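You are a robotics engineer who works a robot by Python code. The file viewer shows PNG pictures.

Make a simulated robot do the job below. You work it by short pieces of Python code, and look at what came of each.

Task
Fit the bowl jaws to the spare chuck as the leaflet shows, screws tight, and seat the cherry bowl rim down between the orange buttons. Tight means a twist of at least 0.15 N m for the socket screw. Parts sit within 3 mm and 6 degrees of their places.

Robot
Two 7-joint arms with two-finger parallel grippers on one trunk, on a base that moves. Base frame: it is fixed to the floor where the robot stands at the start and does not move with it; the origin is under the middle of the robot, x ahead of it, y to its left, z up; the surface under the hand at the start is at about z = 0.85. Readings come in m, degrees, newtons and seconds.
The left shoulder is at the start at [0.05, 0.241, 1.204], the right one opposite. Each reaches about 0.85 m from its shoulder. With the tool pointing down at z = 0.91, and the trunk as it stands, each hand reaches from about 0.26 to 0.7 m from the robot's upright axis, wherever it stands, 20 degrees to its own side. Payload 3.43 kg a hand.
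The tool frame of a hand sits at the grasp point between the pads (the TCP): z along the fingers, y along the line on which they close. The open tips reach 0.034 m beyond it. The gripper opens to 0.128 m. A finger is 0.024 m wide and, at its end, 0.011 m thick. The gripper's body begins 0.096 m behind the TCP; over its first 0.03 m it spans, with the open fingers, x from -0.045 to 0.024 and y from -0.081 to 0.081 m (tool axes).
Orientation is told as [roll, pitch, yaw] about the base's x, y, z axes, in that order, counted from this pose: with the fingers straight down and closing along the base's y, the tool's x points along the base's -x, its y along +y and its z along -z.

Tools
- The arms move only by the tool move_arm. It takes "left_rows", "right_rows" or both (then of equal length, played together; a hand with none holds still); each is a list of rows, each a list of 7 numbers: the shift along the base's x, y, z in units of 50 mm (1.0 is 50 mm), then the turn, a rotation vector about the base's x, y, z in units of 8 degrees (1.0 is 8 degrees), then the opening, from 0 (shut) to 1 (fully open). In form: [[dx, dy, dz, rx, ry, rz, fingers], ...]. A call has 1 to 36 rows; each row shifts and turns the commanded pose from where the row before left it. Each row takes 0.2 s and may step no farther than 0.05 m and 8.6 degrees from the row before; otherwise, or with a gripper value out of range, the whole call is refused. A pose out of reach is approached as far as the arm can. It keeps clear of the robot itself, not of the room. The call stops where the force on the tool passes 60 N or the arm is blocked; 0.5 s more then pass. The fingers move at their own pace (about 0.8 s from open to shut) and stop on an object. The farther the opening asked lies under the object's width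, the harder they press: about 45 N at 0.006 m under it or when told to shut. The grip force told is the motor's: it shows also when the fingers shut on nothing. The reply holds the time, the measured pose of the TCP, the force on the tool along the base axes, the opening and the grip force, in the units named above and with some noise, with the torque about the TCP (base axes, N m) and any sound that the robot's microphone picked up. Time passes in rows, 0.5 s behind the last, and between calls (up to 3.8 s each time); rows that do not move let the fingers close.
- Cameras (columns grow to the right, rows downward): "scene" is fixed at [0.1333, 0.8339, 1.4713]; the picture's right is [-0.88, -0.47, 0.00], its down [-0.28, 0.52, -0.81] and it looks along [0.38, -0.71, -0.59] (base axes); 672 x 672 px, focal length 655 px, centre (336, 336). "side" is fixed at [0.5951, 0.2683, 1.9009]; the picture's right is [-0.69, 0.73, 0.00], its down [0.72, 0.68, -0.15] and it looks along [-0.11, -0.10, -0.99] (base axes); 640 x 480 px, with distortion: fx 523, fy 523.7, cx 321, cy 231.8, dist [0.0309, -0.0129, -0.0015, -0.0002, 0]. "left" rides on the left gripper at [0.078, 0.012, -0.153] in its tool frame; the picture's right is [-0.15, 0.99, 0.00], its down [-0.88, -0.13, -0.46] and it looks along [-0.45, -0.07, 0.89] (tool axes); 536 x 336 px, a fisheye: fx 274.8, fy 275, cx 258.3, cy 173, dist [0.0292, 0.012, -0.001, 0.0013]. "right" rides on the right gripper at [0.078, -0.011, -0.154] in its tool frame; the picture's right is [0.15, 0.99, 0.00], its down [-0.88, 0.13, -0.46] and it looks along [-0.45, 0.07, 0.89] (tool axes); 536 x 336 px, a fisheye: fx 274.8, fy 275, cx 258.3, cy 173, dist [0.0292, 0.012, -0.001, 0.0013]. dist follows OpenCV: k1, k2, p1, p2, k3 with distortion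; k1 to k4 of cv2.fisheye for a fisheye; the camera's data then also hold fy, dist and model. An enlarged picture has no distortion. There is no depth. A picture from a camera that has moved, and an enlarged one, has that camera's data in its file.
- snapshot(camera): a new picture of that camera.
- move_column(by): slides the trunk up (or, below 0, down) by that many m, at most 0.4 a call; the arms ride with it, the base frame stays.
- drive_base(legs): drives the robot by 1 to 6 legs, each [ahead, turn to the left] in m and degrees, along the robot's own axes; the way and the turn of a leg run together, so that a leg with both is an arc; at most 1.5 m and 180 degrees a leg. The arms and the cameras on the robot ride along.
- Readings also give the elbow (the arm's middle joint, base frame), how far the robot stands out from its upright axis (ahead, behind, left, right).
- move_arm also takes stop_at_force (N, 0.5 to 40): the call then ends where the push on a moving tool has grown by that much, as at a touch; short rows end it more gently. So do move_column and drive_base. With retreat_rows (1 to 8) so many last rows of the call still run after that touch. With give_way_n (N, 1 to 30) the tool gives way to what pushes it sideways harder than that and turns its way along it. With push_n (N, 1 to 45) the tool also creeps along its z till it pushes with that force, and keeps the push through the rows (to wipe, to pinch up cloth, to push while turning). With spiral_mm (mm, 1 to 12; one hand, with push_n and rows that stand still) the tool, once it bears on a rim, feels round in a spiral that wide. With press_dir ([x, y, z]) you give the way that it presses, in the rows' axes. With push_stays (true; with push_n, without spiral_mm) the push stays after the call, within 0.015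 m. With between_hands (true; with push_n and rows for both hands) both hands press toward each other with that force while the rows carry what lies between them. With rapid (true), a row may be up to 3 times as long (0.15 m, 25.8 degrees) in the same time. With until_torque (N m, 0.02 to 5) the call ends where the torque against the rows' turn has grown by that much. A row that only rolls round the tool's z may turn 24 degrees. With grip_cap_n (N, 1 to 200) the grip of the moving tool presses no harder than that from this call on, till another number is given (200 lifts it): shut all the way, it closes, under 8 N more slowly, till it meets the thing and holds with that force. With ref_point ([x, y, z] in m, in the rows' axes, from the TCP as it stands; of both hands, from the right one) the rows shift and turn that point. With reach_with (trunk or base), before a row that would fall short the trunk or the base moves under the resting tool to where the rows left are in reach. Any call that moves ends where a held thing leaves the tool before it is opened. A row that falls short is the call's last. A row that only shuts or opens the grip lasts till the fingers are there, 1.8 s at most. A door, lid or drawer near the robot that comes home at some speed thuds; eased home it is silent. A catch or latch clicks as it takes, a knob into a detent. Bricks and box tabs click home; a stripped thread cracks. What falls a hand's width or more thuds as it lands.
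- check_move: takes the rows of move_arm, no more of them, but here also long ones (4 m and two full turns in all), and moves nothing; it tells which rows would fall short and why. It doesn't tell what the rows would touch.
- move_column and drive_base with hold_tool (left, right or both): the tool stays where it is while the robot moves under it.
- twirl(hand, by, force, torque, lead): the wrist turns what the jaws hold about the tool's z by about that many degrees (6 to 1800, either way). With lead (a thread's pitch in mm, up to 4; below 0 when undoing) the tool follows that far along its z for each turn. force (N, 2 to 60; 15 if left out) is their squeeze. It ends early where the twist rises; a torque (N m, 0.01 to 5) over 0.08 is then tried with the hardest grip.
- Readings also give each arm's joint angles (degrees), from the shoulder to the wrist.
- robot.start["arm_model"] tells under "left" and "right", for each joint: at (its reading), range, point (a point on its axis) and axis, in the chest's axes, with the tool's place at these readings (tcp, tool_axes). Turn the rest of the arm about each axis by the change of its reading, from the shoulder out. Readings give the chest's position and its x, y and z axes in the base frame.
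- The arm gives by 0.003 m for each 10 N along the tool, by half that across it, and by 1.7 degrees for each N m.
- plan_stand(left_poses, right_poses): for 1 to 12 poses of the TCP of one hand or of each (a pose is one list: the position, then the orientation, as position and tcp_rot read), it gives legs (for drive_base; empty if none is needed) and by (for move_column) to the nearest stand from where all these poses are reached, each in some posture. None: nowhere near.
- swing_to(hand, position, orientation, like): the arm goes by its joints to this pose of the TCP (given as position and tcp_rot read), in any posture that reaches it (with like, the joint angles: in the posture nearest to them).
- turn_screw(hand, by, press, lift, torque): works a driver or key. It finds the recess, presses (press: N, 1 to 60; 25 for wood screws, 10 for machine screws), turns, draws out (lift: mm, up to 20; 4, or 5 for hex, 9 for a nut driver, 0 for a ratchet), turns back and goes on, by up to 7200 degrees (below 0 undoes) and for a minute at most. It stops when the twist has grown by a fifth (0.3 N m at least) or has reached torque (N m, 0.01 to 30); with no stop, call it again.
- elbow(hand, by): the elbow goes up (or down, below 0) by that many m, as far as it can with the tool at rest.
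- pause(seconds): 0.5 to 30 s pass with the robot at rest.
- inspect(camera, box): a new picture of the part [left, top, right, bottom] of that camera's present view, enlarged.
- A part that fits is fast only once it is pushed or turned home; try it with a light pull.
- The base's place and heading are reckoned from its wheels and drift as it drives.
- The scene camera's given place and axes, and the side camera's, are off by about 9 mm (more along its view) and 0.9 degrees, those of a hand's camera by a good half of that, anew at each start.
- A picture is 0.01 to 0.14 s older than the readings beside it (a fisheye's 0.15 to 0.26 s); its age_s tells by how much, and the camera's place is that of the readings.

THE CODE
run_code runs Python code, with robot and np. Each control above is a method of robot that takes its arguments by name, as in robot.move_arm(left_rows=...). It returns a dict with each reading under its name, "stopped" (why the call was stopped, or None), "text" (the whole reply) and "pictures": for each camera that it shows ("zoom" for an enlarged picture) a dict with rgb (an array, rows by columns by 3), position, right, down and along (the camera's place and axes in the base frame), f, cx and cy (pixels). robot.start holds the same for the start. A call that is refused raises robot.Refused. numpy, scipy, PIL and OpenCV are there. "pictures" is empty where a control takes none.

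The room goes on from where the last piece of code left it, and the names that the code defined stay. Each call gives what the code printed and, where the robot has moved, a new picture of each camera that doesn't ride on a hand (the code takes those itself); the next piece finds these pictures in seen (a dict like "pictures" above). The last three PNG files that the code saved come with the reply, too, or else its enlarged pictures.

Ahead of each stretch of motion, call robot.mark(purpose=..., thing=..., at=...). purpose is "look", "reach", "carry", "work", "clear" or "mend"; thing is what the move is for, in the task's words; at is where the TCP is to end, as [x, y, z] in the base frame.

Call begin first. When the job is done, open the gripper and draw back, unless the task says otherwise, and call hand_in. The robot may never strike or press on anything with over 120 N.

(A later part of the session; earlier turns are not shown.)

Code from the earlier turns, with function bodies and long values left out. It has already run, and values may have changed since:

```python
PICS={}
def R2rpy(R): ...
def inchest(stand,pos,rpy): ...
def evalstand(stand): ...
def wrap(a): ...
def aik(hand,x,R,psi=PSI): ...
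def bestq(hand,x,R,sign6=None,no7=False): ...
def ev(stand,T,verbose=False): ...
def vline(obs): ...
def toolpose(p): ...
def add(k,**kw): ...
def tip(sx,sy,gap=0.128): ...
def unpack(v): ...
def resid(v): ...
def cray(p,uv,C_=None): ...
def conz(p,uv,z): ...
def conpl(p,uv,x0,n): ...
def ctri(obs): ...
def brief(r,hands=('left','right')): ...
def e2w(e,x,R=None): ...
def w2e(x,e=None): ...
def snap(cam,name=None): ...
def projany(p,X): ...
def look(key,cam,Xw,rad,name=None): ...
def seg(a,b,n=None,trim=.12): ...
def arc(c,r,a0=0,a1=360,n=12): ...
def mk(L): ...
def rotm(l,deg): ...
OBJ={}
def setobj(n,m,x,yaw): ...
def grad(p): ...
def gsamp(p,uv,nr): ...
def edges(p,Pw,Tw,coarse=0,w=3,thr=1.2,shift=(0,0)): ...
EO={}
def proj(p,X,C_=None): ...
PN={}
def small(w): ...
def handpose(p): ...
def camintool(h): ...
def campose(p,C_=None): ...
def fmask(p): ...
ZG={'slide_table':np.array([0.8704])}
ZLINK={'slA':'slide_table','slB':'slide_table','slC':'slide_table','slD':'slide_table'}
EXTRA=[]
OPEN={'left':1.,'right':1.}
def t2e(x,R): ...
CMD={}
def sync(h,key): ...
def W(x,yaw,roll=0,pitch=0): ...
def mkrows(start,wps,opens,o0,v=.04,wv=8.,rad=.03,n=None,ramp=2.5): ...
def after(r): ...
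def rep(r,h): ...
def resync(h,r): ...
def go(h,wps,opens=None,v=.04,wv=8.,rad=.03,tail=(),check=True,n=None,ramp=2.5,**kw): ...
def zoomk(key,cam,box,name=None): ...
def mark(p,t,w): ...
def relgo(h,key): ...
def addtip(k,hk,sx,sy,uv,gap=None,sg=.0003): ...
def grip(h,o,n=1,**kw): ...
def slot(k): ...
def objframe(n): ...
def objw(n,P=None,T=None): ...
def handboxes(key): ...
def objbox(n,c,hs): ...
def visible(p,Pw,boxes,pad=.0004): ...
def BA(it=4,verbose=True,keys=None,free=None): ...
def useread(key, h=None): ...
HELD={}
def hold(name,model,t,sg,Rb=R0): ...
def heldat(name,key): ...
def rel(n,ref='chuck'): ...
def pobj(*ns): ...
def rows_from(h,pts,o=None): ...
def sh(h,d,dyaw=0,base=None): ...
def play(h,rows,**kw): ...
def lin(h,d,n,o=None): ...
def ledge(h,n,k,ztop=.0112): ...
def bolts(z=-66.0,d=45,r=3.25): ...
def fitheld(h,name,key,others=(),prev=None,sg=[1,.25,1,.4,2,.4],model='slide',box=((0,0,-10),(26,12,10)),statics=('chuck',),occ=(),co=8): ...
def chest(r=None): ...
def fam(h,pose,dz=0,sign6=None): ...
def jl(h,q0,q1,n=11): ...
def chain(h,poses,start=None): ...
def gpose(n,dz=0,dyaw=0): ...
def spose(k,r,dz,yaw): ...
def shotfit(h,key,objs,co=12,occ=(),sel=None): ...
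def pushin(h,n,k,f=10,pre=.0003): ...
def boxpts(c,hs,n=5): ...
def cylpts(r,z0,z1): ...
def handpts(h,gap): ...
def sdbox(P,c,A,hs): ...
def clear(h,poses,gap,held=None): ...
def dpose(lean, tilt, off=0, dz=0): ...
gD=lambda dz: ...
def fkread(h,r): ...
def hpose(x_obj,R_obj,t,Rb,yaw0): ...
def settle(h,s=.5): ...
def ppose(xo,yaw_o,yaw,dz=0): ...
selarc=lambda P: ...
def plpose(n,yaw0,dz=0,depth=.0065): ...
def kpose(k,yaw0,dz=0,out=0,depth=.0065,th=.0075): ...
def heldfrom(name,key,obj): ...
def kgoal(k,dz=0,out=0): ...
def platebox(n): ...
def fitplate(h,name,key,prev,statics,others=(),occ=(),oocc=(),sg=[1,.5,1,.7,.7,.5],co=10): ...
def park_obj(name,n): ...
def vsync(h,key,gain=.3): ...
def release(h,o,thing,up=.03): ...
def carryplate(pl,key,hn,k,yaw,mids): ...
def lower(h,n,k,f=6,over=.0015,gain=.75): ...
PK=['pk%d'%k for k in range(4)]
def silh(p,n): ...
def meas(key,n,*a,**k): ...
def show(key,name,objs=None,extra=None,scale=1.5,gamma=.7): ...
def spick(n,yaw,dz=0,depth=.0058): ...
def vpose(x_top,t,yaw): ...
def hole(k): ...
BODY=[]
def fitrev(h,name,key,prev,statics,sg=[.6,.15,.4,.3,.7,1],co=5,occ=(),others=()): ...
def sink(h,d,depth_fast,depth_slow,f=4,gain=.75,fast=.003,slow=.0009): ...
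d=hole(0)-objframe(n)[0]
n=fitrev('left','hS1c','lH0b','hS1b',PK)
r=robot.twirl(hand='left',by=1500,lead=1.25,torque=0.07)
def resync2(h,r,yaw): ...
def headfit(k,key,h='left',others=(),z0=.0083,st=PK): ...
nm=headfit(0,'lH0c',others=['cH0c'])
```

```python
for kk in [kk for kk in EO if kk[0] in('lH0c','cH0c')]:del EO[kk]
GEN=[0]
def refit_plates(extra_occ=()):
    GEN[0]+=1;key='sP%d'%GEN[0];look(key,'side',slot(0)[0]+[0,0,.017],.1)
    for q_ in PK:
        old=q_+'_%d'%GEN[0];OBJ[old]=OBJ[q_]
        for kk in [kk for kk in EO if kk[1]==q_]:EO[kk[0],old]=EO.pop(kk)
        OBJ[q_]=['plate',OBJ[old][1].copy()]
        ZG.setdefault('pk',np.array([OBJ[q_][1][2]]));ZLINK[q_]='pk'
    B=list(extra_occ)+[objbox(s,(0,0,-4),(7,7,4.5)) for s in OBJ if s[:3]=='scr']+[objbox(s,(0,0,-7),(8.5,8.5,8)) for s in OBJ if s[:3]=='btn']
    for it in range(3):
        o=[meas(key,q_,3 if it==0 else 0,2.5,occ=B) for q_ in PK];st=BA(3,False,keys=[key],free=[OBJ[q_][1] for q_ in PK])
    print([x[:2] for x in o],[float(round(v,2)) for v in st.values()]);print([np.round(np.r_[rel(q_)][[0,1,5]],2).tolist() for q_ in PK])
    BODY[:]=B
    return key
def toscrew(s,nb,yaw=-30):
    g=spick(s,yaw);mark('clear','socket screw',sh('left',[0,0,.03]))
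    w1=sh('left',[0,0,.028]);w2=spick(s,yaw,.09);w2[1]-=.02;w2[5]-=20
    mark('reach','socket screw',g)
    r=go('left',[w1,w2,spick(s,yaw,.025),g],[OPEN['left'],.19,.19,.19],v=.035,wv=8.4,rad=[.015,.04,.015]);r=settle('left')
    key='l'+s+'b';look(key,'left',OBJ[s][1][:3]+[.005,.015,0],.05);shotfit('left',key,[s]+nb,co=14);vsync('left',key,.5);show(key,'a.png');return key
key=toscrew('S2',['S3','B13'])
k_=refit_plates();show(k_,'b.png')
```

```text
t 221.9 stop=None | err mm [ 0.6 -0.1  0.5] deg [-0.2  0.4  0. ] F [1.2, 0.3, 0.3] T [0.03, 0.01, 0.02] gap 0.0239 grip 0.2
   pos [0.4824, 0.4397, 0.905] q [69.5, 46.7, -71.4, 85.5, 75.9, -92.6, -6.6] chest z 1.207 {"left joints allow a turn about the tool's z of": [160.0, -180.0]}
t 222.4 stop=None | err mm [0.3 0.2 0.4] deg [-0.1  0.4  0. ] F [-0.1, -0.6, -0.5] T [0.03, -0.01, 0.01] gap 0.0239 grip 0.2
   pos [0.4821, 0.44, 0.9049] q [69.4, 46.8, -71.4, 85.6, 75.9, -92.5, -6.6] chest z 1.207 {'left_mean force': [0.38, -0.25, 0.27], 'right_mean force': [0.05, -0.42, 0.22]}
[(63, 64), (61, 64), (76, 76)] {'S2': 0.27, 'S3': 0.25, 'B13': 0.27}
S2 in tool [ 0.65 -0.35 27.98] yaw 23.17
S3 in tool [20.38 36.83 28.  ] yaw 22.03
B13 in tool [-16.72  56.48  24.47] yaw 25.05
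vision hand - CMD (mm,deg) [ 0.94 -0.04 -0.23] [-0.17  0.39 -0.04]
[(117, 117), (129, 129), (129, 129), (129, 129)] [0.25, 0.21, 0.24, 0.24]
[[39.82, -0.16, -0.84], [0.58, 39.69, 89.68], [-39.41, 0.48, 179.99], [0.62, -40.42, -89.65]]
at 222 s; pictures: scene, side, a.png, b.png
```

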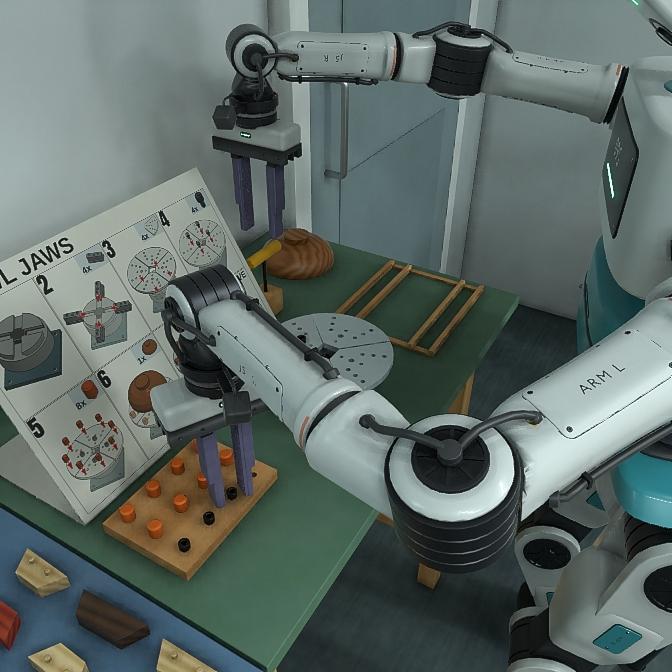

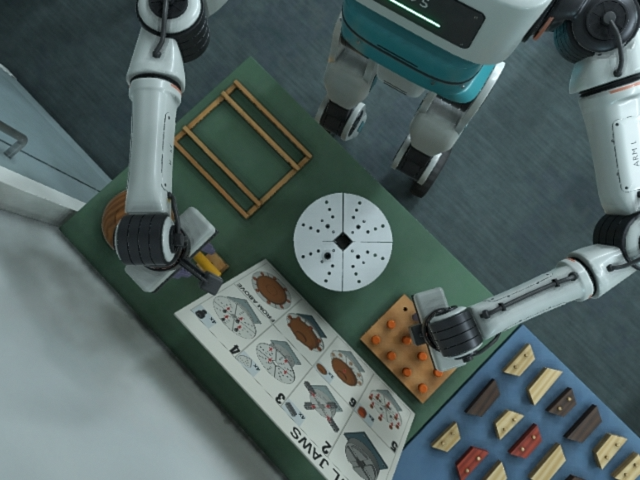

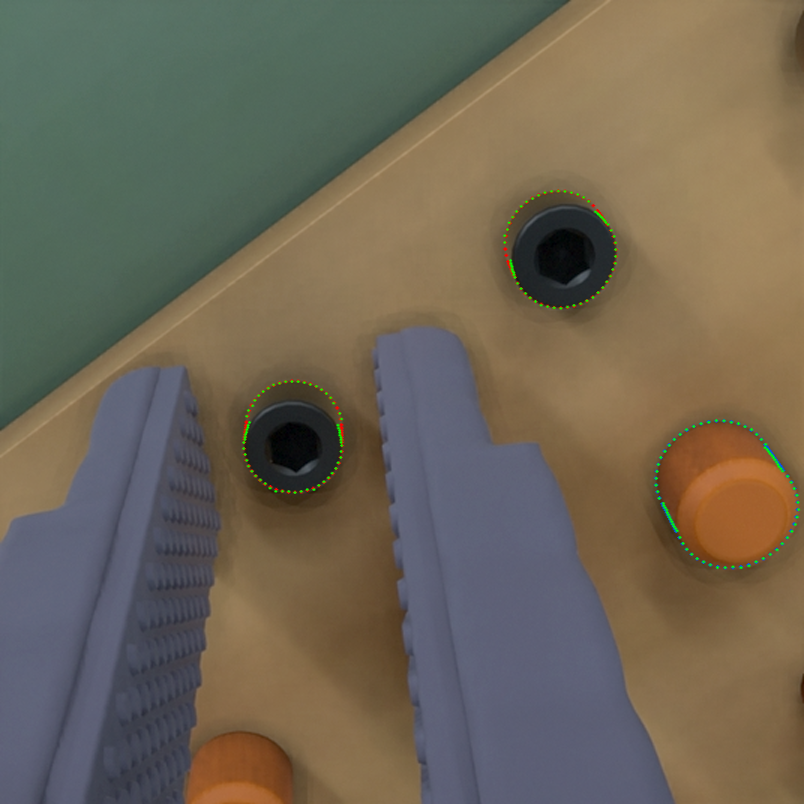

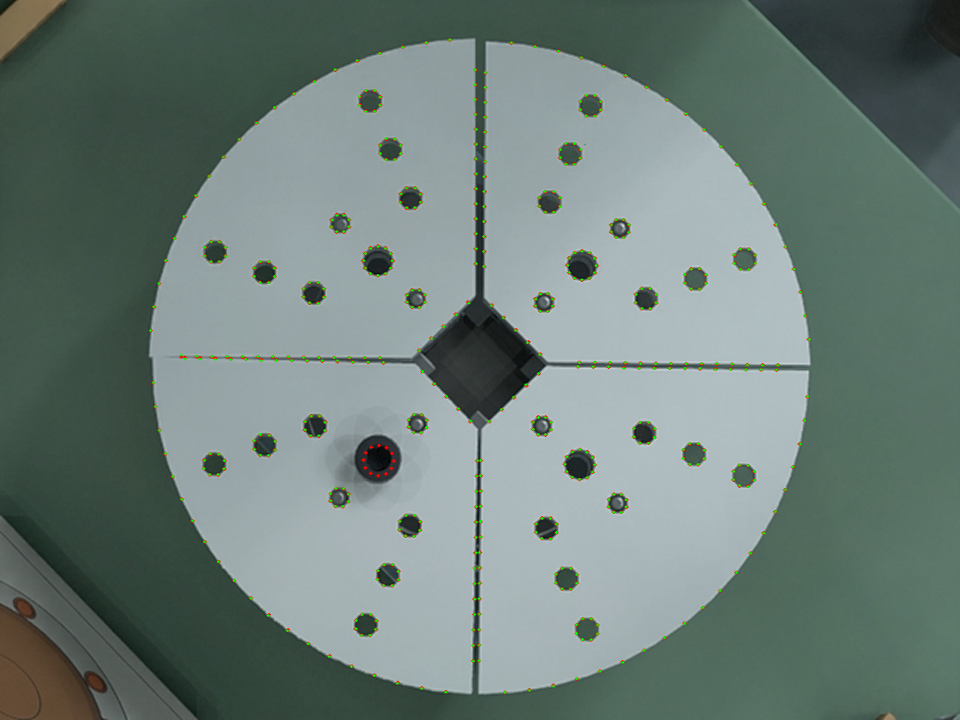

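```python
def tiltsync(h,key,g=.8):
    x,R=t2e(*handpose(PICS[key]));e=R2rpy(R);CMD[h][3:5]+=g*(e[:2]-CMD[h][3:5])
def carryscrew(s,key,k,yaw=-30):
    x,R=handpose(PICS[key]);t=R.T@(OBJ[s][1][:3]-x);print('in tool',t*1e3)
    if np.hypot(t[0],t[1])>.0009:
        d=R@np.array([t[0],t[1],0])*.6;play('left',lin('left',[d[0],d[1],0],1,o=.14));t[0]*=.2
    t[1]=-.00018;tiltsync('left',key)
    r=grip('left',0.);assert .009<r['left_finger_gap']<.015
    tg=vpose(hole(k)+[0,0,.0245],t,yaw);mark('carry','socket screw',vpose(hole(k)+[0,0,.0123],t,yaw))
    w0=sh('left',[0,0,.03]);w1=sh('left',[0,-.025,.1]);w1[3:5]=0;w2=tg.copy();w2[2]+=.017
    r=go('left',[w0,w1,w2,tg],0.,v=.03,rad=[.012,.035,.012]);r=settle('left')
    kk='lH%d'%k;look(kk,'left',(hole(k)+slot(0)[0])/2+[0,0,.018],.07)
    n=fitrev('left','h'+s,kk,('screw',t),PK);print('top over hole',(objframe(n)[0]-hole(k))*1e3);show(kk,'a.png');return n,kk
n,kk=carryscrew('S2',key,2)
```

```text
in tool [ 0.6476 -0.3521 27.9803]
t 223.1 stop=None | err mm [-0.2  0.2  0.5] deg [0.  0.1 0.1] F [0.6, 0.4, 0.0] T [0.01, 0.02, -0.02] gap 0.0111 grip 45.3
   pos [0.4821, 0.44, 0.9049] q [69.4, 46.8, -71.4, 85.6, 75.9, -92.5, -6.6] chest z 1.207 {'left_mean force': [0.06, 0.22, -0.1], 'right_mean force': [0.1, 0.11, 0.1], "left joints allow a turn about the tool's z of": [160.0, -180.0]}
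t 226.2 stop=None | err mm [-0.9 -1.3  0.9] deg [ 0.  -0.2  0.2] F [-0.2, 0.1, -1.1] T [0.02, 0.0, 0.0] gap 0.0111 grip 44.9
   pos [0.4376, 0.2209, 0.9937] q [84.1, 29.0, -78.3, 105.6, 87.3, -99.7, 33.1] chest z 1.2052 {"left joints allow a turn about the tool's z of": [200.0, -140.0]}
t 226.7 stop=None | err mm [-1.1 -1.3  0.7] deg [ 0.  -0.2  0.2] F [0.2, -0.3, -1.6] T [-0.01, -0.02, -0.01] gap 0.0111 grip 45.8
   pos [0.4374, 0.2209, 0.9935] q [84.0, 29.0, -78.3, 105.6, 87.3, -99.7, 33.1] chest z 1.2052 {'left_mean force': [-0.24, 0.11, -0.06], 'right_mean force': [-0.36, 0.29, -0.16]}
[(20, 21), (37, 37), (92, 95), (76, 77), (30, 30)] {'hS2@lH2': 0.27, 'pk0': 0.26, 'pk1': 0.24, 'pk2': 0.25, 'pk3': 0.25}
held [ 0.57 -0.3  27.81  0.01  0.13  0.  ]
vision hand - CMD (mm,deg) [-1.38 -0.54  0.12] [ 0.   -0.07  0.06]
top over hole [-1.3501 -0.6947 24.7926]
at 227 s; pictures: scene, side, a.png
```

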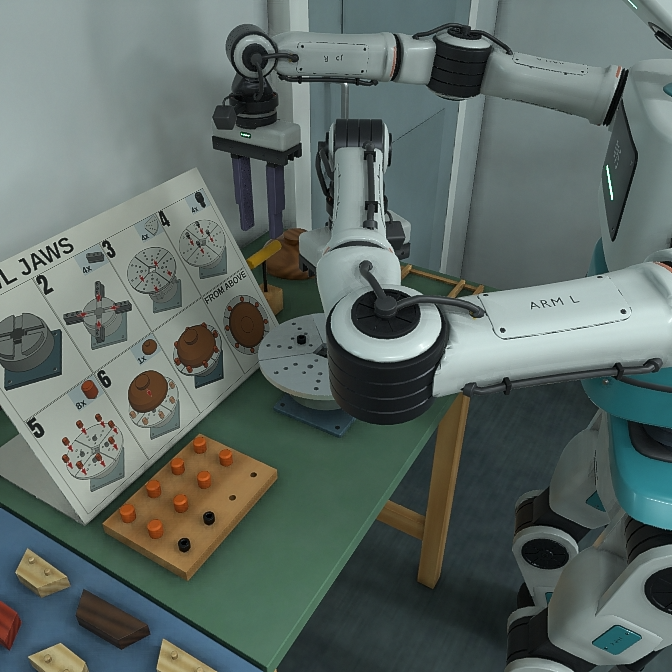

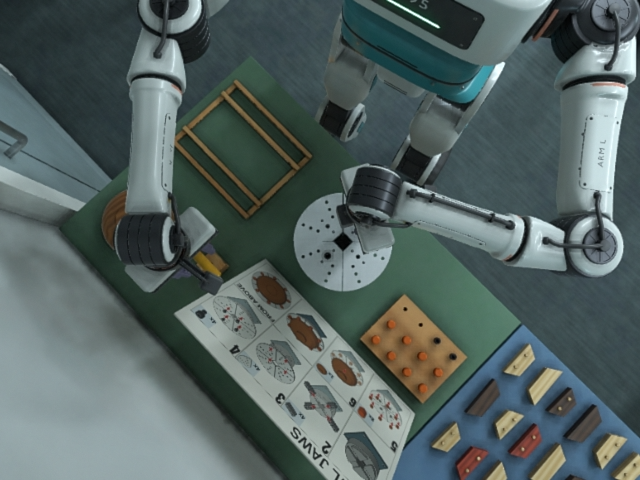

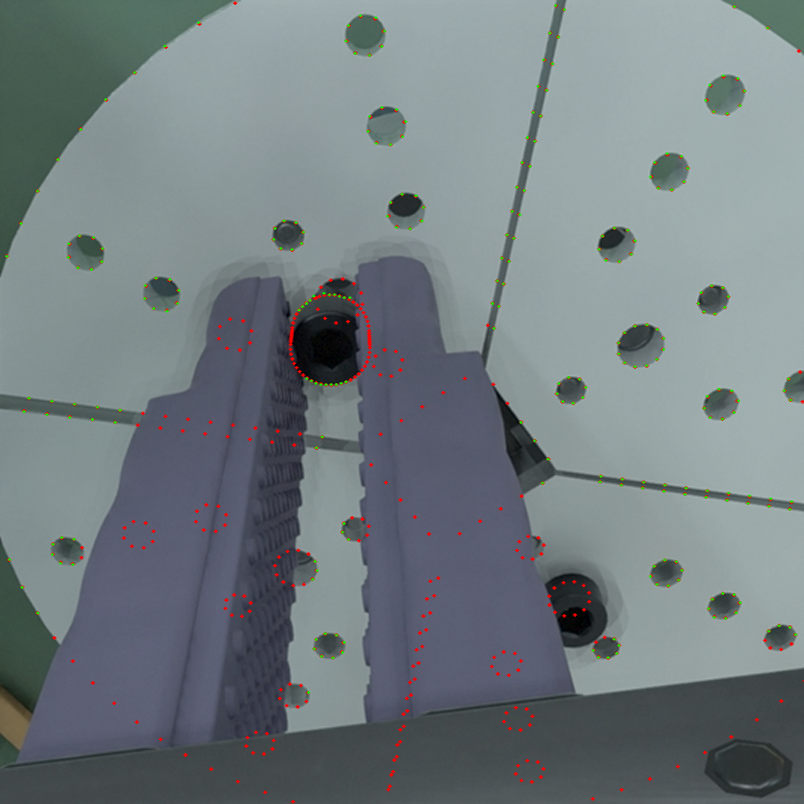

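```python
vsync('left',kk); d=hole(2)-objframe(n)[0]; print(d*1e3)
mark('carry','socket screw',sh('left',[d[0],d[1],d[2]+.0123]))
r=sink('left',d,-d[2]-.016,.008); print(r['text'][:600])
r=settle('left')
kk2='lH2b';look(kk2,'left',(hole(2)+slot(0)[0])/2+[0,0,.012],.07)
n2=fitrev('left','hS2',kk2,n,PK);print('top over hole',(objframe(n2)[0]-hole(2))*1e3);show(kk2,'a.png')
```

```text
vision hand - CMD (mm,deg) [-1.38 -0.54  0.12] [ 0.   -0.07  0.06]
[  1.3501   0.6947 -24.7926]
t 229.5 stop=stopped in row 12 (left hand): the force on the tool changed by as much as was asked; the commanded pose now lies on the row's line, as far along as the tool got | err mm [-0.7 -0.3  4.4] deg [-0.2  0.   0.2] F [-1.4, -1.0, -0.3] T [-0.07, 0.08, -0.01] gap 0.0111 grip 45.0
   pos [0.4384, 0.2223, 0.9805] q [82.7, 29.0, -79.1, 105.3, 85.8, -98.6, 32.5] chest z 1.2052 {"left joints allow a turn about the tool's z of": [200.0, -140.0], 'stopped in row 12 (left hand)': "the force on the tool changed by as much as was asked; the commanded pose now lies on the row's line, as far along as the tool got"}
t: 229.5
left_position: [0.4384, 0.2223, 0.9805]
left_tcp_rot: [-0.2, 0.0, -29.4]
left_ft_force: [-1.4, -1.0, -0.3]
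left_torque: [-0.07, 0.08, -0.01]
left_finger_gap: 0.0111
left_grasp_force: 45.0
left_joint angles: [82.7, 29.0, -79.1, 105.3, 85.8, -98.6, 32.5]
left_elbow: [0.2824, 0.4777, 1.1719]
right_position: [0.6825, 0.0652, 1.035]
right_tcp_rot: [0.2, 0.0, -91.3]
right_ft_force: [0.0, -1.0, 0.4]
right_torque: [-0.01, -0.01, -0.01]
right_finger_gap: 0.0441
right_grasp_force: 0.0
right_joint angles: [97.0, 6.4, -91.3, 37.5, -85.5, 95.1, -44.1]
right_elbow: [0.4581, -0.1324, 1.2421]
left jo
t 230.1 stop=None | err mm [0.  0.1 0. ] deg [-0.3  0.   0.2] F [-2.5, -1.0, 0.7] T [-0.02, 0.08, 0.0] gap 0.0111 grip 45.0
   pos [0.4384, 0.2224, 0.9805] q [82.7, 29.0, -79.1, 105.3, 85.9, -98.6, 32.5] chest z 1.2052 {'left_mean force': [-2.54, -0.86, -0.32], 'right_mean force': [-0.21, -0.07, 0.04]}
Traceback (most recent call last):
  File "code98", line 7, in <module>
    n2=fitrev('left','hS2',kk2,n,PK);print('top over hole',(objframe(n2)[0]-hole(2))*1e3);show(kk2,'a.png')
  File "code91", line 8, in fitrev
    m=HELD[prev][0] if isinstance(prev,str) else prev[0];t=HELD[prev][1][:3].copy() if isinstance(prev,str) else prev[1]
      ~~~~^^^^^^
KeyError: 'hS2@lH2'
at 230 s; pictures: scene, side, 482_zoom.png
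```

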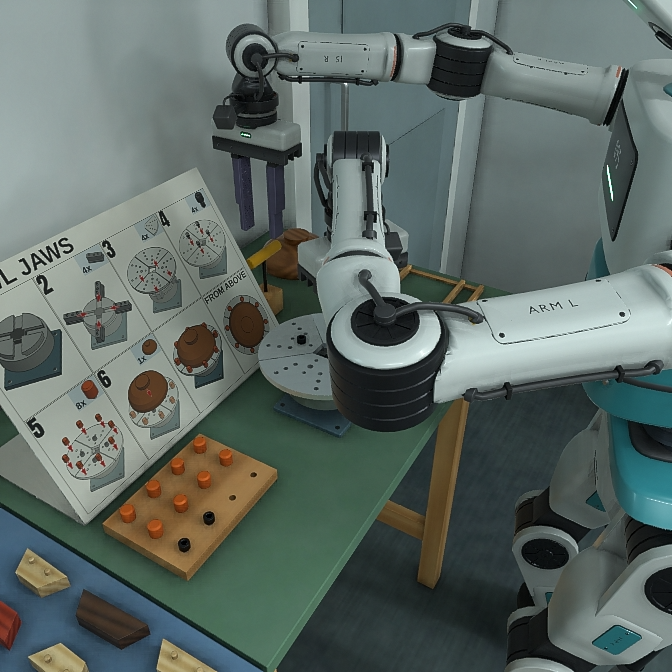

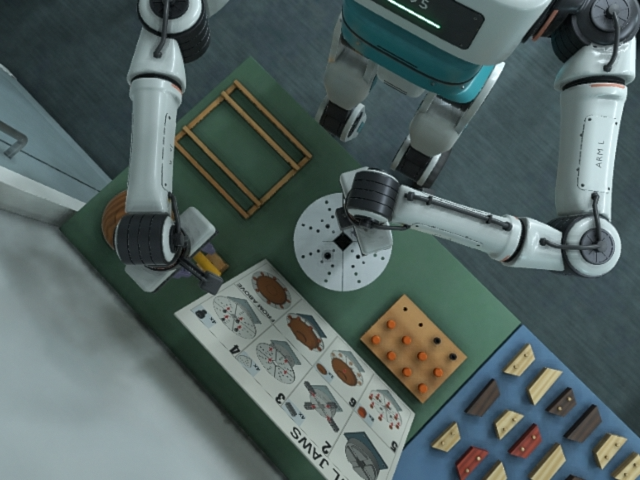

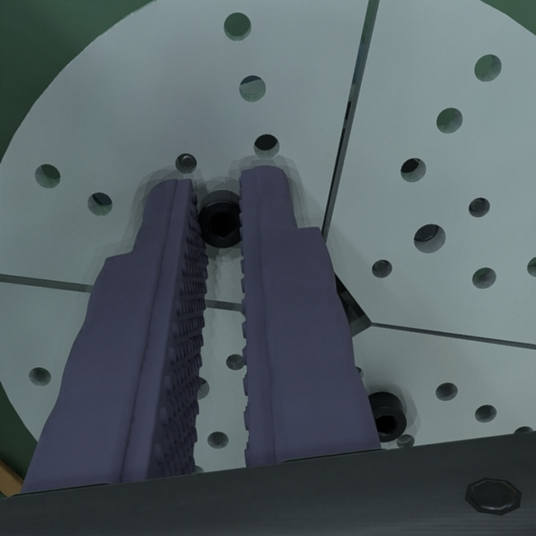

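```python
print(list(HELD.keys()))
n2=fitrev('left','hS2',kk2,'hS2',PK);print('top over hole',(objframe(n2)[0]-hole(2))*1e3);show(kk2,'a.png')
```

```text
['hA', 'hA4', 'hA5', 'hA6', 'hA7', 'hA8', 'hA9', 'hB4', 'hB5', 'hC4', 'hC5', 'hC6', 'hC7', 'hD', 'hD6', 'hD7', 'hP4', 'hK1', 'hK1b', 'hP3', 'hK0', 'hK0b', 'hP2', 'hK3', 'hK3b', 'hP1', 'hK2', 'hK2b', 'hK2c', 'hS1', 'hS1b', 'hS1c', 'hS2']
[(19, 19), (24, 24), (90, 90), (72, 74), (27, 27)] {'hS2@lH2b': 0.05, 'pk0': 0.02, 'pk1': 0.3, 'pk2': 0.85, 'pk3': 0.29}
held [ 0.75 -0.38 27.85  0.04 -0.06  0.  ]
vision hand - CMD (mm,deg) [ 0.5   0.23 -0.72] [-0.29 -0.02 -0.1 ]
top over hole [ 0.1803  0.0616 11.6068]
at 230 s; pictures: a.png
```

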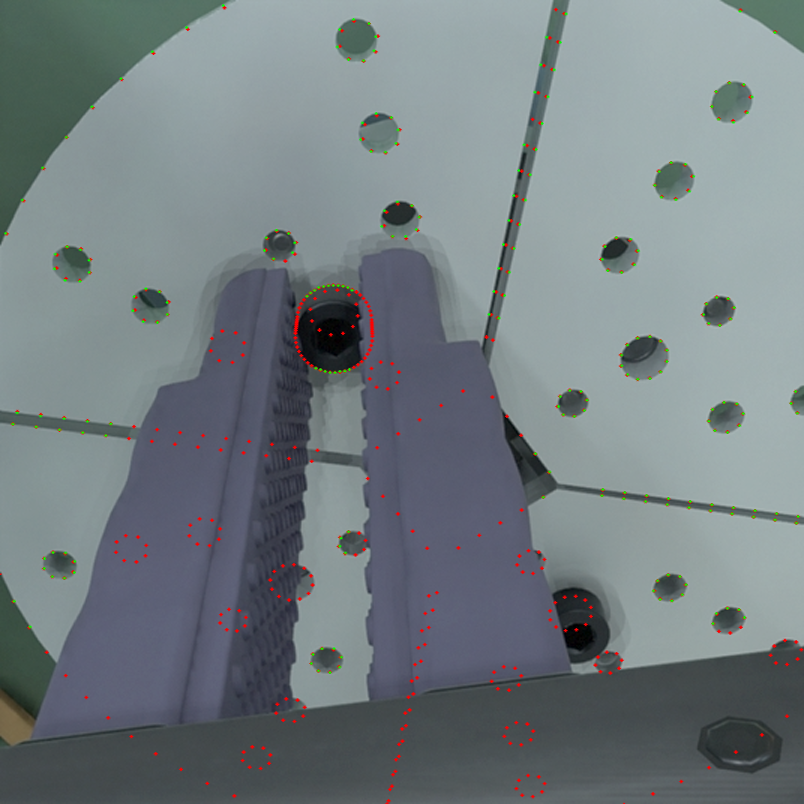

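```python
mark('work','socket screw',sh('left',[0,0,-.004]))
r=robot.twirl(hand='left',by=1250,lead=1.25,torque=0.07);after(r)
print(r['text'])
```

```text
t: 297.6
left_position: [0.4382, 0.2228, 0.9766]
left_tcp_rot: [0.4, -0.7, 159.9]
left_ft_force: [0.7, -0.1, 0.1]
left_mean force: [0.06, 0.22, 0.12]
left_torque: [0.02, -0.04, 0.0]
left_finger_gap: 0.0198
left_grasp_force: 0.1
left_joint angles: [73.8, 26.8, -69.1, 104.8, 79.9, -106.6, -139.4]
left_elbow: [0.282, 0.4631, 1.1302]
right_position: [0.6828, 0.0653, 1.0349]
right_tcp_rot: [0.2, 0.0, -91.3]
right_ft_force: [0.5, -1.2, -0.7]
right_mean force: [-0.26, 0.06, 0.0]
right_torque: [0.02, 0.01, -0.02]
right_finger_gap: 0.0441
right_grasp_force: 0.1
right_joint angles: [97.0, 6.4, -91.3, 37.5, -85.5, 95.1, -44.1]
right_elbow: [0.4581, -0.1324, 1.2421]
trunk travel left (down, up): [-0.376, 0.026]
robot x, y, heading: [0.0488, 0.0363, 13.2]
stands out: [0.693, 0.28, 0.429, 0.317]
chest position: [0.0485, 0.0359, 1.2052]
chest axes: [[0.973, 0.2306, 0.0], [-0.2306, 0.973, 0.0], [0.0, 0.0, 1.0]]
fingers rolled: 1250.0
strokes: 8
at 298 s; pictures: scene, side
```

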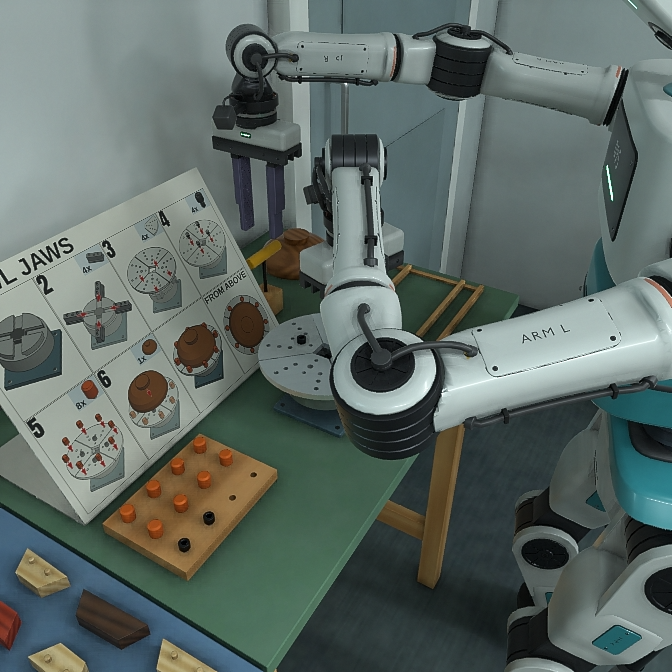

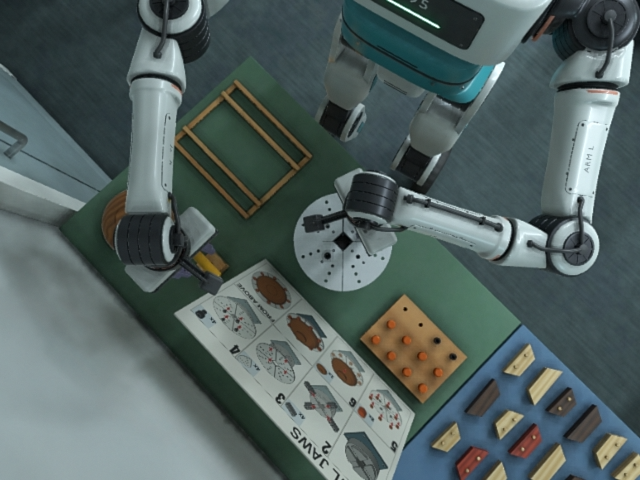

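```python
resync2('left',r,-200)
key='lH2c';look(key,'left',hole(2)+[0.01,0,.005],.07)
headfit(2,key);show(key,'a.png')
for e in [e for e in EO if e[0]==key]:del EO[e]
```

```text
[(62, 64), (31, 31), (82, 82), (38, 55), (74, 75)] head top over hole [-0.27 -0.51  8.23]
at 298 s; pictures: a.png
```

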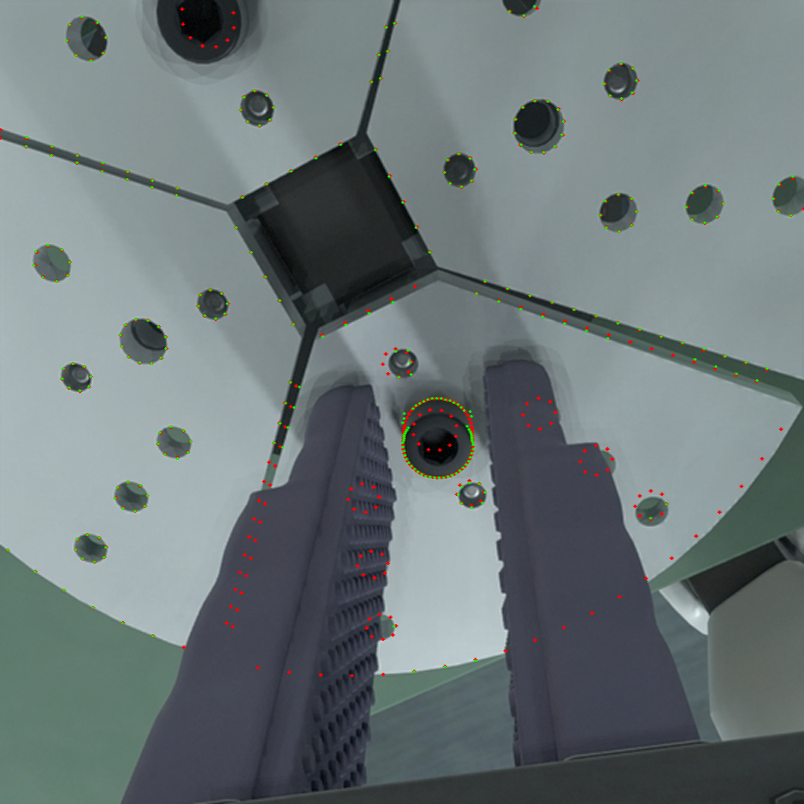

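```python
key=toscrew('S3',['S4','B14'])
refit_plates()
for k in range(4):print(k,hole(k)*1e3, np.linalg.norm(hole(k)[:2]-np.array([.4792,.2172]))*1e3, OBJ['pk%d'%k][1][3:]*57.3)
```

```text
t 302.8 stop=None | err mm [ 1.2  0.7 -0.3] deg [ 0.3 -0.3 -0.1] F [0.1, 0.3, -0.9] T [0.02, -0.02, 0.01] gap 0.0239 grip 0.1
   pos [0.4843, 0.4826, 0.9042] q [73.1, 50.3, -75.5, 81.5, 79.0, -89.3, -13.0] chest z 1.2018 {"left joints allow a turn about the tool's z of": [160.0, -180.0]}
t 303.3 stop=None | err mm [ 1.1  0.5 -0.1] deg [ 0.3 -0.3 -0.1] F [0.6, 0.2, -0.2] T [0.0, 0.01, 0.02] gap 0.0239 grip 0.1
   pos [0.4842, 0.4824, 0.9044] q [73.1, 50.3, -75.5, 81.6, 79.0, -89.3, -13.0] chest z 1.2018 {'left_mean force': [0.19, -0.1, -0.07], 'right_mean force': [0.01, -0.03, 0.27]}
[(64, 64), (60, 64), (72, 76)] {'S3': 0.28, 'S4': 0.25, 'B14': 0.24}
S3 in tool [ 0.93 -1.33 27.61] yaw 22.09
S4 in tool [20.68 35.79 27.7 ] yaw 37.99
B14 in tool [-16.45  55.54  24.84] yaw 33.96
vision hand - CMD (mm,deg) [ 1.23  0.65 -0.57] [ 0.33 -0.39 -0.1 ]
[(117, 117), (129, 129), (117, 117), (129, 129)] [0.24, 0.23, 0.24, 0.24]
[[39.82, -0.16, -0.85], [0.57, 39.69, 89.71], [-40.12, -0.1, 178.5], [0.62, -40.42, -89.65]]
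0 [519.1364 215.3536 940.3286] 39.9790707384072 [-2.9634]
1 [481.3843 256.6282 940.3295] 39.48865755940394 [87.6012]
2 [439.2511 218.3613 940.3294] 39.96578320539901 [176.4044]
3 [478.4742 176.5719 940.3291] 40.634597037211414 [-91.7719]
at 303 s; pictures: scene, side, a.png
```

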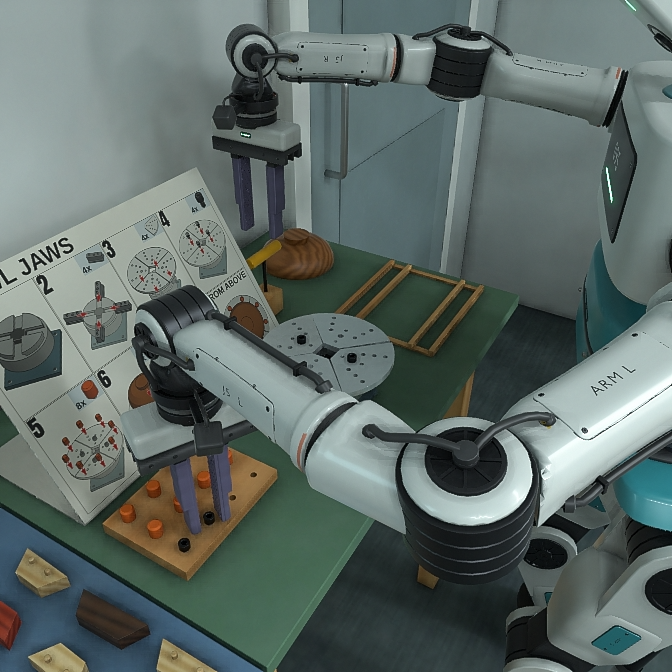

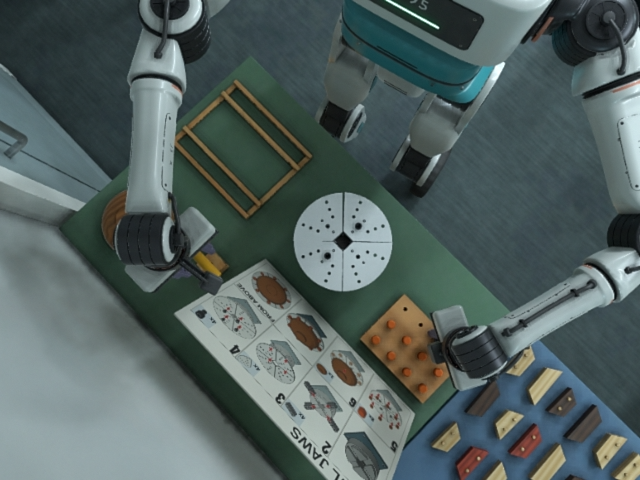

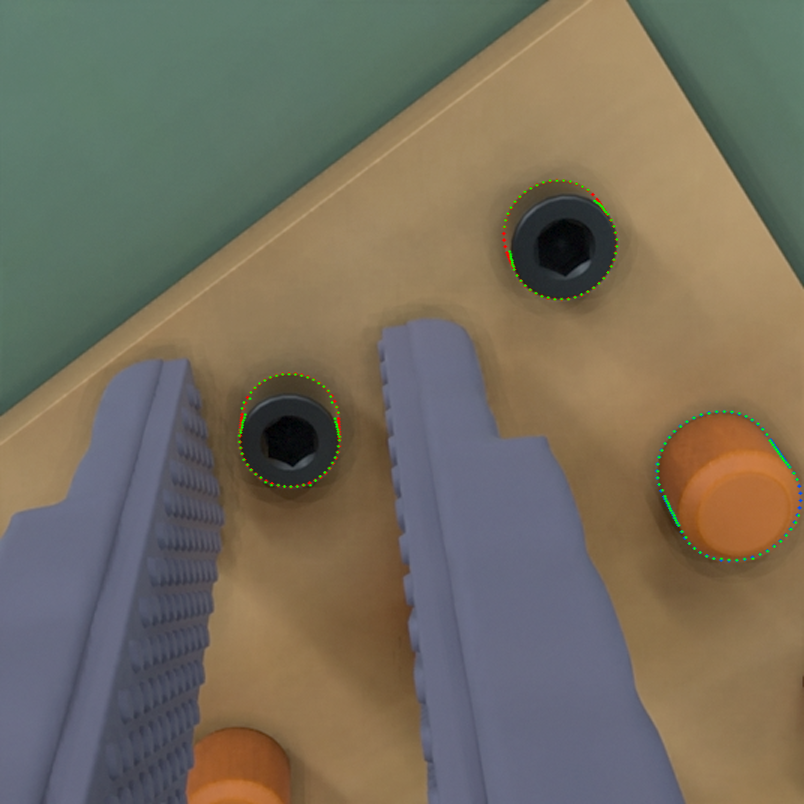

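```python
n,kk=carryscrew('S3',key,3)
```

```text
in tool [ 0.9273 -1.3343 27.6136]
t 304.6 stop=None | err mm [ 1.  -0.4 -0. ] deg [ 0.3 -0.4 -0.1] F [-0.4, -0.1, -0.1] T [0.01, -0.01, -0.03] gap 0.0182 grip 0.1
   pos [0.4838, 0.4814, 0.9042] q [73.0, 50.5, -75.4, 82.0, 79.0, -89.3, -12.8] chest z 1.2018 {"left joints allow a turn about the tool's z of": [160.0, -180.0]}
t 305.2 stop=None | err mm [ 1.  -0.3 -0.1] deg [ 0.  -0.1 -0.1] F [-0.1, 0.6, 0.6] T [0.0, 0.02, 0.01] gap 0.0113 grip 45.1
   pos [0.4838, 0.4815, 0.9041] q [73.0, 50.5, -75.4, 82.0, 79.0, -89.3, -12.8] chest z 1.2018 {'left_mean force': [-0.02, 0.31, -0.19], 'right_mean force': [-0.2, -0.02, 0.02], "left joints allow a turn about the tool's z of": [160.0, -180.0]}
t 308.7 stop=None | err mm [-1.9 -0.7  0.4] deg [ 0.  -0.3  0.2] F [-0.3, 0.6, 0.4] T [-0.01, 0.0, -0.02] gap 0.0113 grip 45.0
   pos [0.475, 0.1797, 0.9928] q [83.5, 18.8, -78.8, 94.1, 84.2, -99.4, 31.4] chest z 1.2117 {"left joints allow a turn about the tool's z of": [200.0, -140.0]}
t 309.2 stop=None | err mm [-2.3 -0.8  0.3] deg [ 0.  -0.2  0. ] F [-0.8, -0.9, 0.7] T [-0.04, 0.04, -0.01] gap 0.0113 grip 45.6
   pos [0.4746, 0.1796, 0.9927] q [83.4, 18.8, -78.8, 94.3, 84.2, -99.4, 31.4] chest z 1.2117 {'left_mean force': [-0.2, 0.16, -0.26], 'right_mean force': [0.39, 0.12, 0.28]}
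[(19, 21), (84, 87), (67, 69), (75, 78), (63, 64)] {'hS3@lH3': 0.28, 'pk0': 0.25, 'pk1': 0.25, 'pk2': 0.25, 'pk3': 0.25}
held [ 0.37 -0.31 27.44  0.03  0.25 -0.  ]
vision hand - CMD (mm,deg) [-1.93 -0.46 -0.24] [ 0.08 -0.21 -0.07]
top over hole [-2.049  -0.4791 24.4251]
at 309 s; pictures: scene, side, a.png
```

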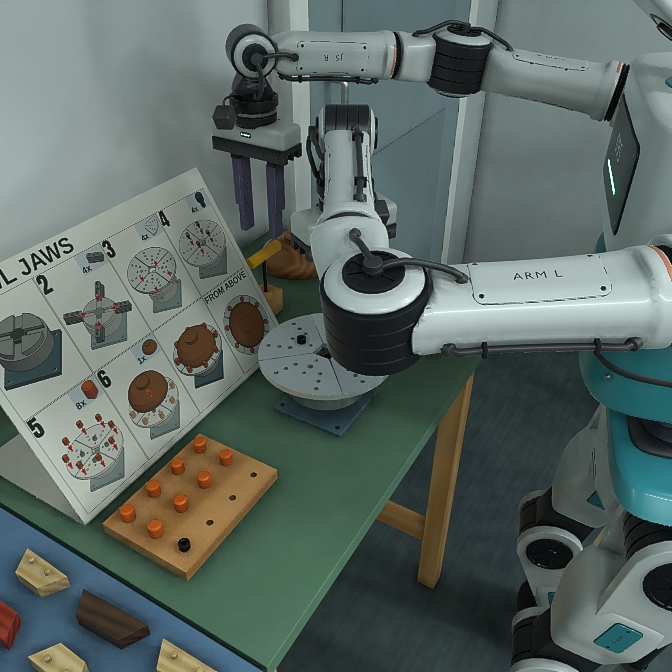

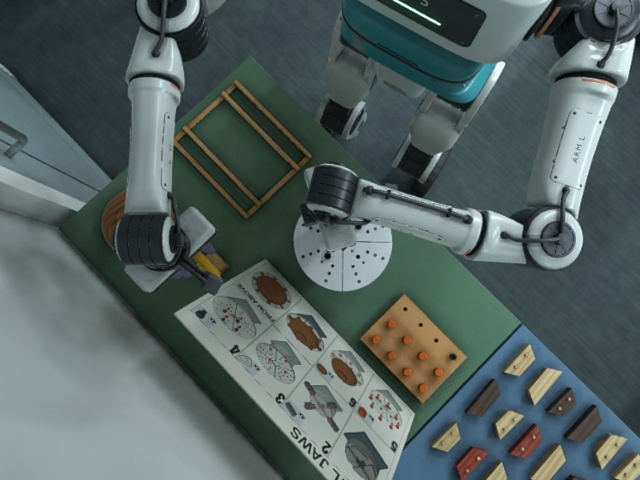

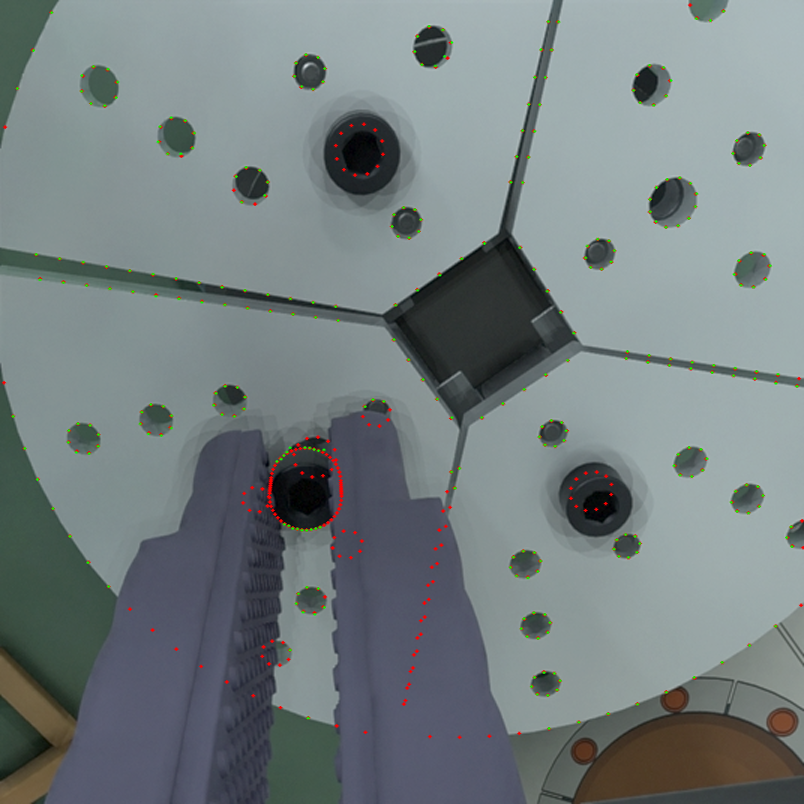

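```python
def dropscrew(n,kk,k,hn):
    vsync('left',kk); d=hole(k)-objframe(n)[0]; print(d*1e3)
    mark('carry','socket screw',sh('left',[d[0],d[1],d[2]+.0123]))
    r=sink('left',d,-d[2]-.016,.008)
    r=settle('left')
    kk2=kk+'b';look(kk2,'left',(hole(k)+slot(0)[0])/2+[0,0,.012],.07)
    n2=fitrev('left',hn,kk2,hn,PK);print('top over hole',(objframe(n2)[0]-hole(k))*1e3);show(kk2,'a.png');return n2,kk2
n2,kk2=dropscrew(n,kk,3,'hS3')
```

```text
vision hand - CMD (mm,deg) [-1.93 -0.46 -0.24] [ 0.08 -0.21 -0.07]
[  2.049    0.4791 -24.4251]
t 311.6 stop=stopped in row 10 (left hand): the force on the tool changed by as much as was asked; the commanded pose now lies on the row's line, as far along as the tool got | err mm [-0.9 -0.4  5.5] deg [-0.1 -0.1  0. ] F [-2.7, -1.0, 0.1] T [-0.04, 0.1, -0.02] gap 0.0113 grip 45.3
   pos [0.4769, 0.1802, 0.9814] q [82.3, 18.8, -79.4, 93.5, 83.1, -98.3, 30.6] chest z 1.2117 {"left joints allow a turn about the tool's z of": [200.0, -140.0], 'stopped in row 10 (left hand)': "the force on the tool changed by as much as was asked; the commanded pose now lies on the row's line, as far along as the tool got"}
t 312.1 stop=None | err mm [ 0.1 -0.1  0. ] deg [-0.1  0.   0. ] F [-3.0, 1.0, 1.5] T [0.0, 0.13, -0.01] gap 0.0113 grip 44.8
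   pos [0.477, 0.1801, 0.9814] q [82.3, 18.6, -79.4, 93.3, 83.1, -98.5, 30.6] chest z 1.2117 {'left_mean force': [-3.19, 0.26, 0.09], 'right_mean force': [0.01, 0.33, -0.07]}
[(21, 21), (77, 79), (65, 66), (75, 76), (57, 57)] {'hS3@lH3b': 0.23, 'pk0': 0.24, 'pk1': 0.24, 'pk2': 0.25, 'pk3': 0.26}
held [ 0.35 -0.34 27.42  0.01  0.   -0.  ]
vision hand - CMD (mm,deg) [ 0.48  0.42 -1.31] [ 0.03 -0.   -0.07]
top over hole [ 0.3179  0.2165 12.3404]
at 312 s; pictures: scene, side, a.png
```

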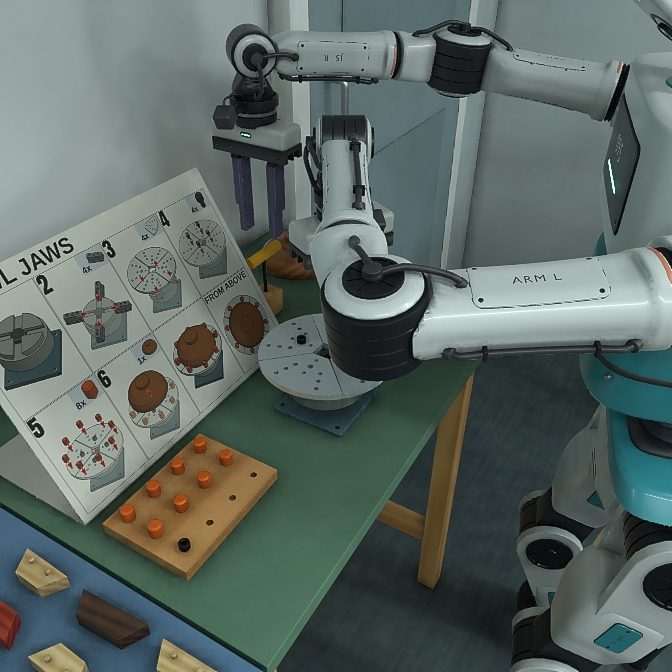

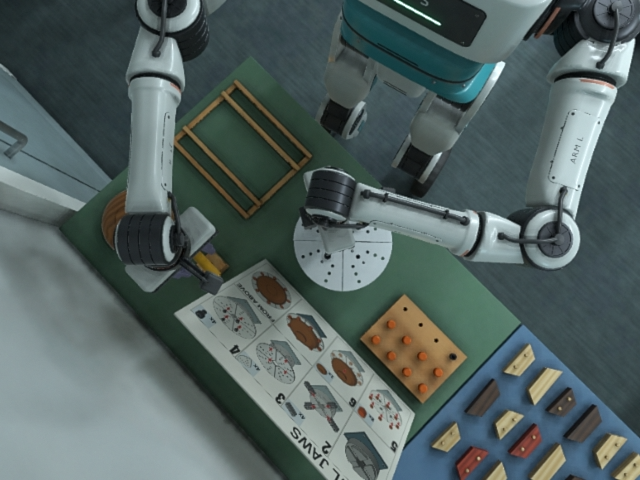

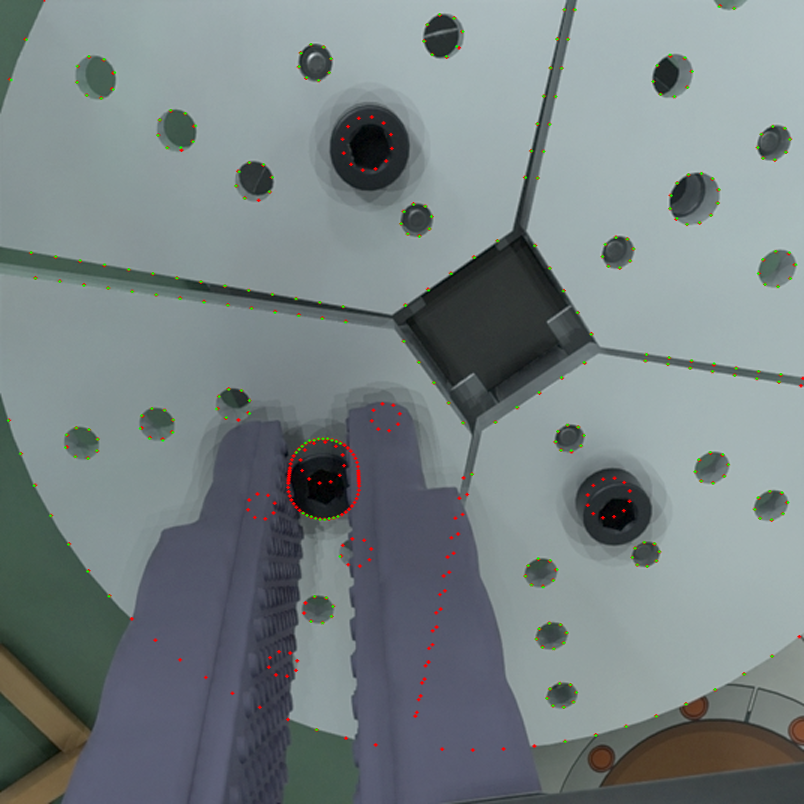

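```python
def rundown(k,by=1250):
    mark('work','socket screw',sh('left',[0,0,-.004]))
    r=robot.twirl(hand='left',by=by,lead=1.25,torque=0.07);after(r)
    print([l for l in r['text'].split('\n') if not l.startswith('right') and not l.startswith('chest')], r['stopped'])
    resync2('left',r,-200)
    key='lH%dc'%k;look(key,'left',(hole(k)*2+slot(0)[0])/3+[0.0,0,.005],.07)
    headfit(k,key);show(key,'a.png')
    for e in [e for e in EO if e[0]==key]:del EO[e]
    return r
r=rundown(3)
```

```text
['t: 379.1', 'left_position: [0.4765, 0.1812, 0.9781]', 'left_tcp_rot: [0.3, -0.4, 159.0]', 'left_ft_force: [-0.6, -0.2, 0.5]', 'left_mean force: [-0.01, 0.02, 0.1]', 'left_torque: [0.01, 0.0, 0.02]', 'left_finger_gap: 0.0196', 'left_grasp_force: 0.0', 'left_joint angles: [75.7, 17.2, -71.6, 93.2, 77.2, -104.5, -142.0]', 'left_elbow: [0.3096, 0.4226, 1.1434]', 'trunk travel left (down, up): [-0.383, 0.018]', 'robot x, y, heading: [0.0488, 0.0363, 13.2]', 'stands out: [0.693, 0.28, 0.378, 0.319]', 'fingers rolled: 1250.0', 'strokes: 8'] None
[(61, 64), (69, 70), (70, 70), (21, 21), (50, 67)] head top over hole [ 0.02 -0.08  8.69]
at 379 s; pictures: scene, side, a.png
```

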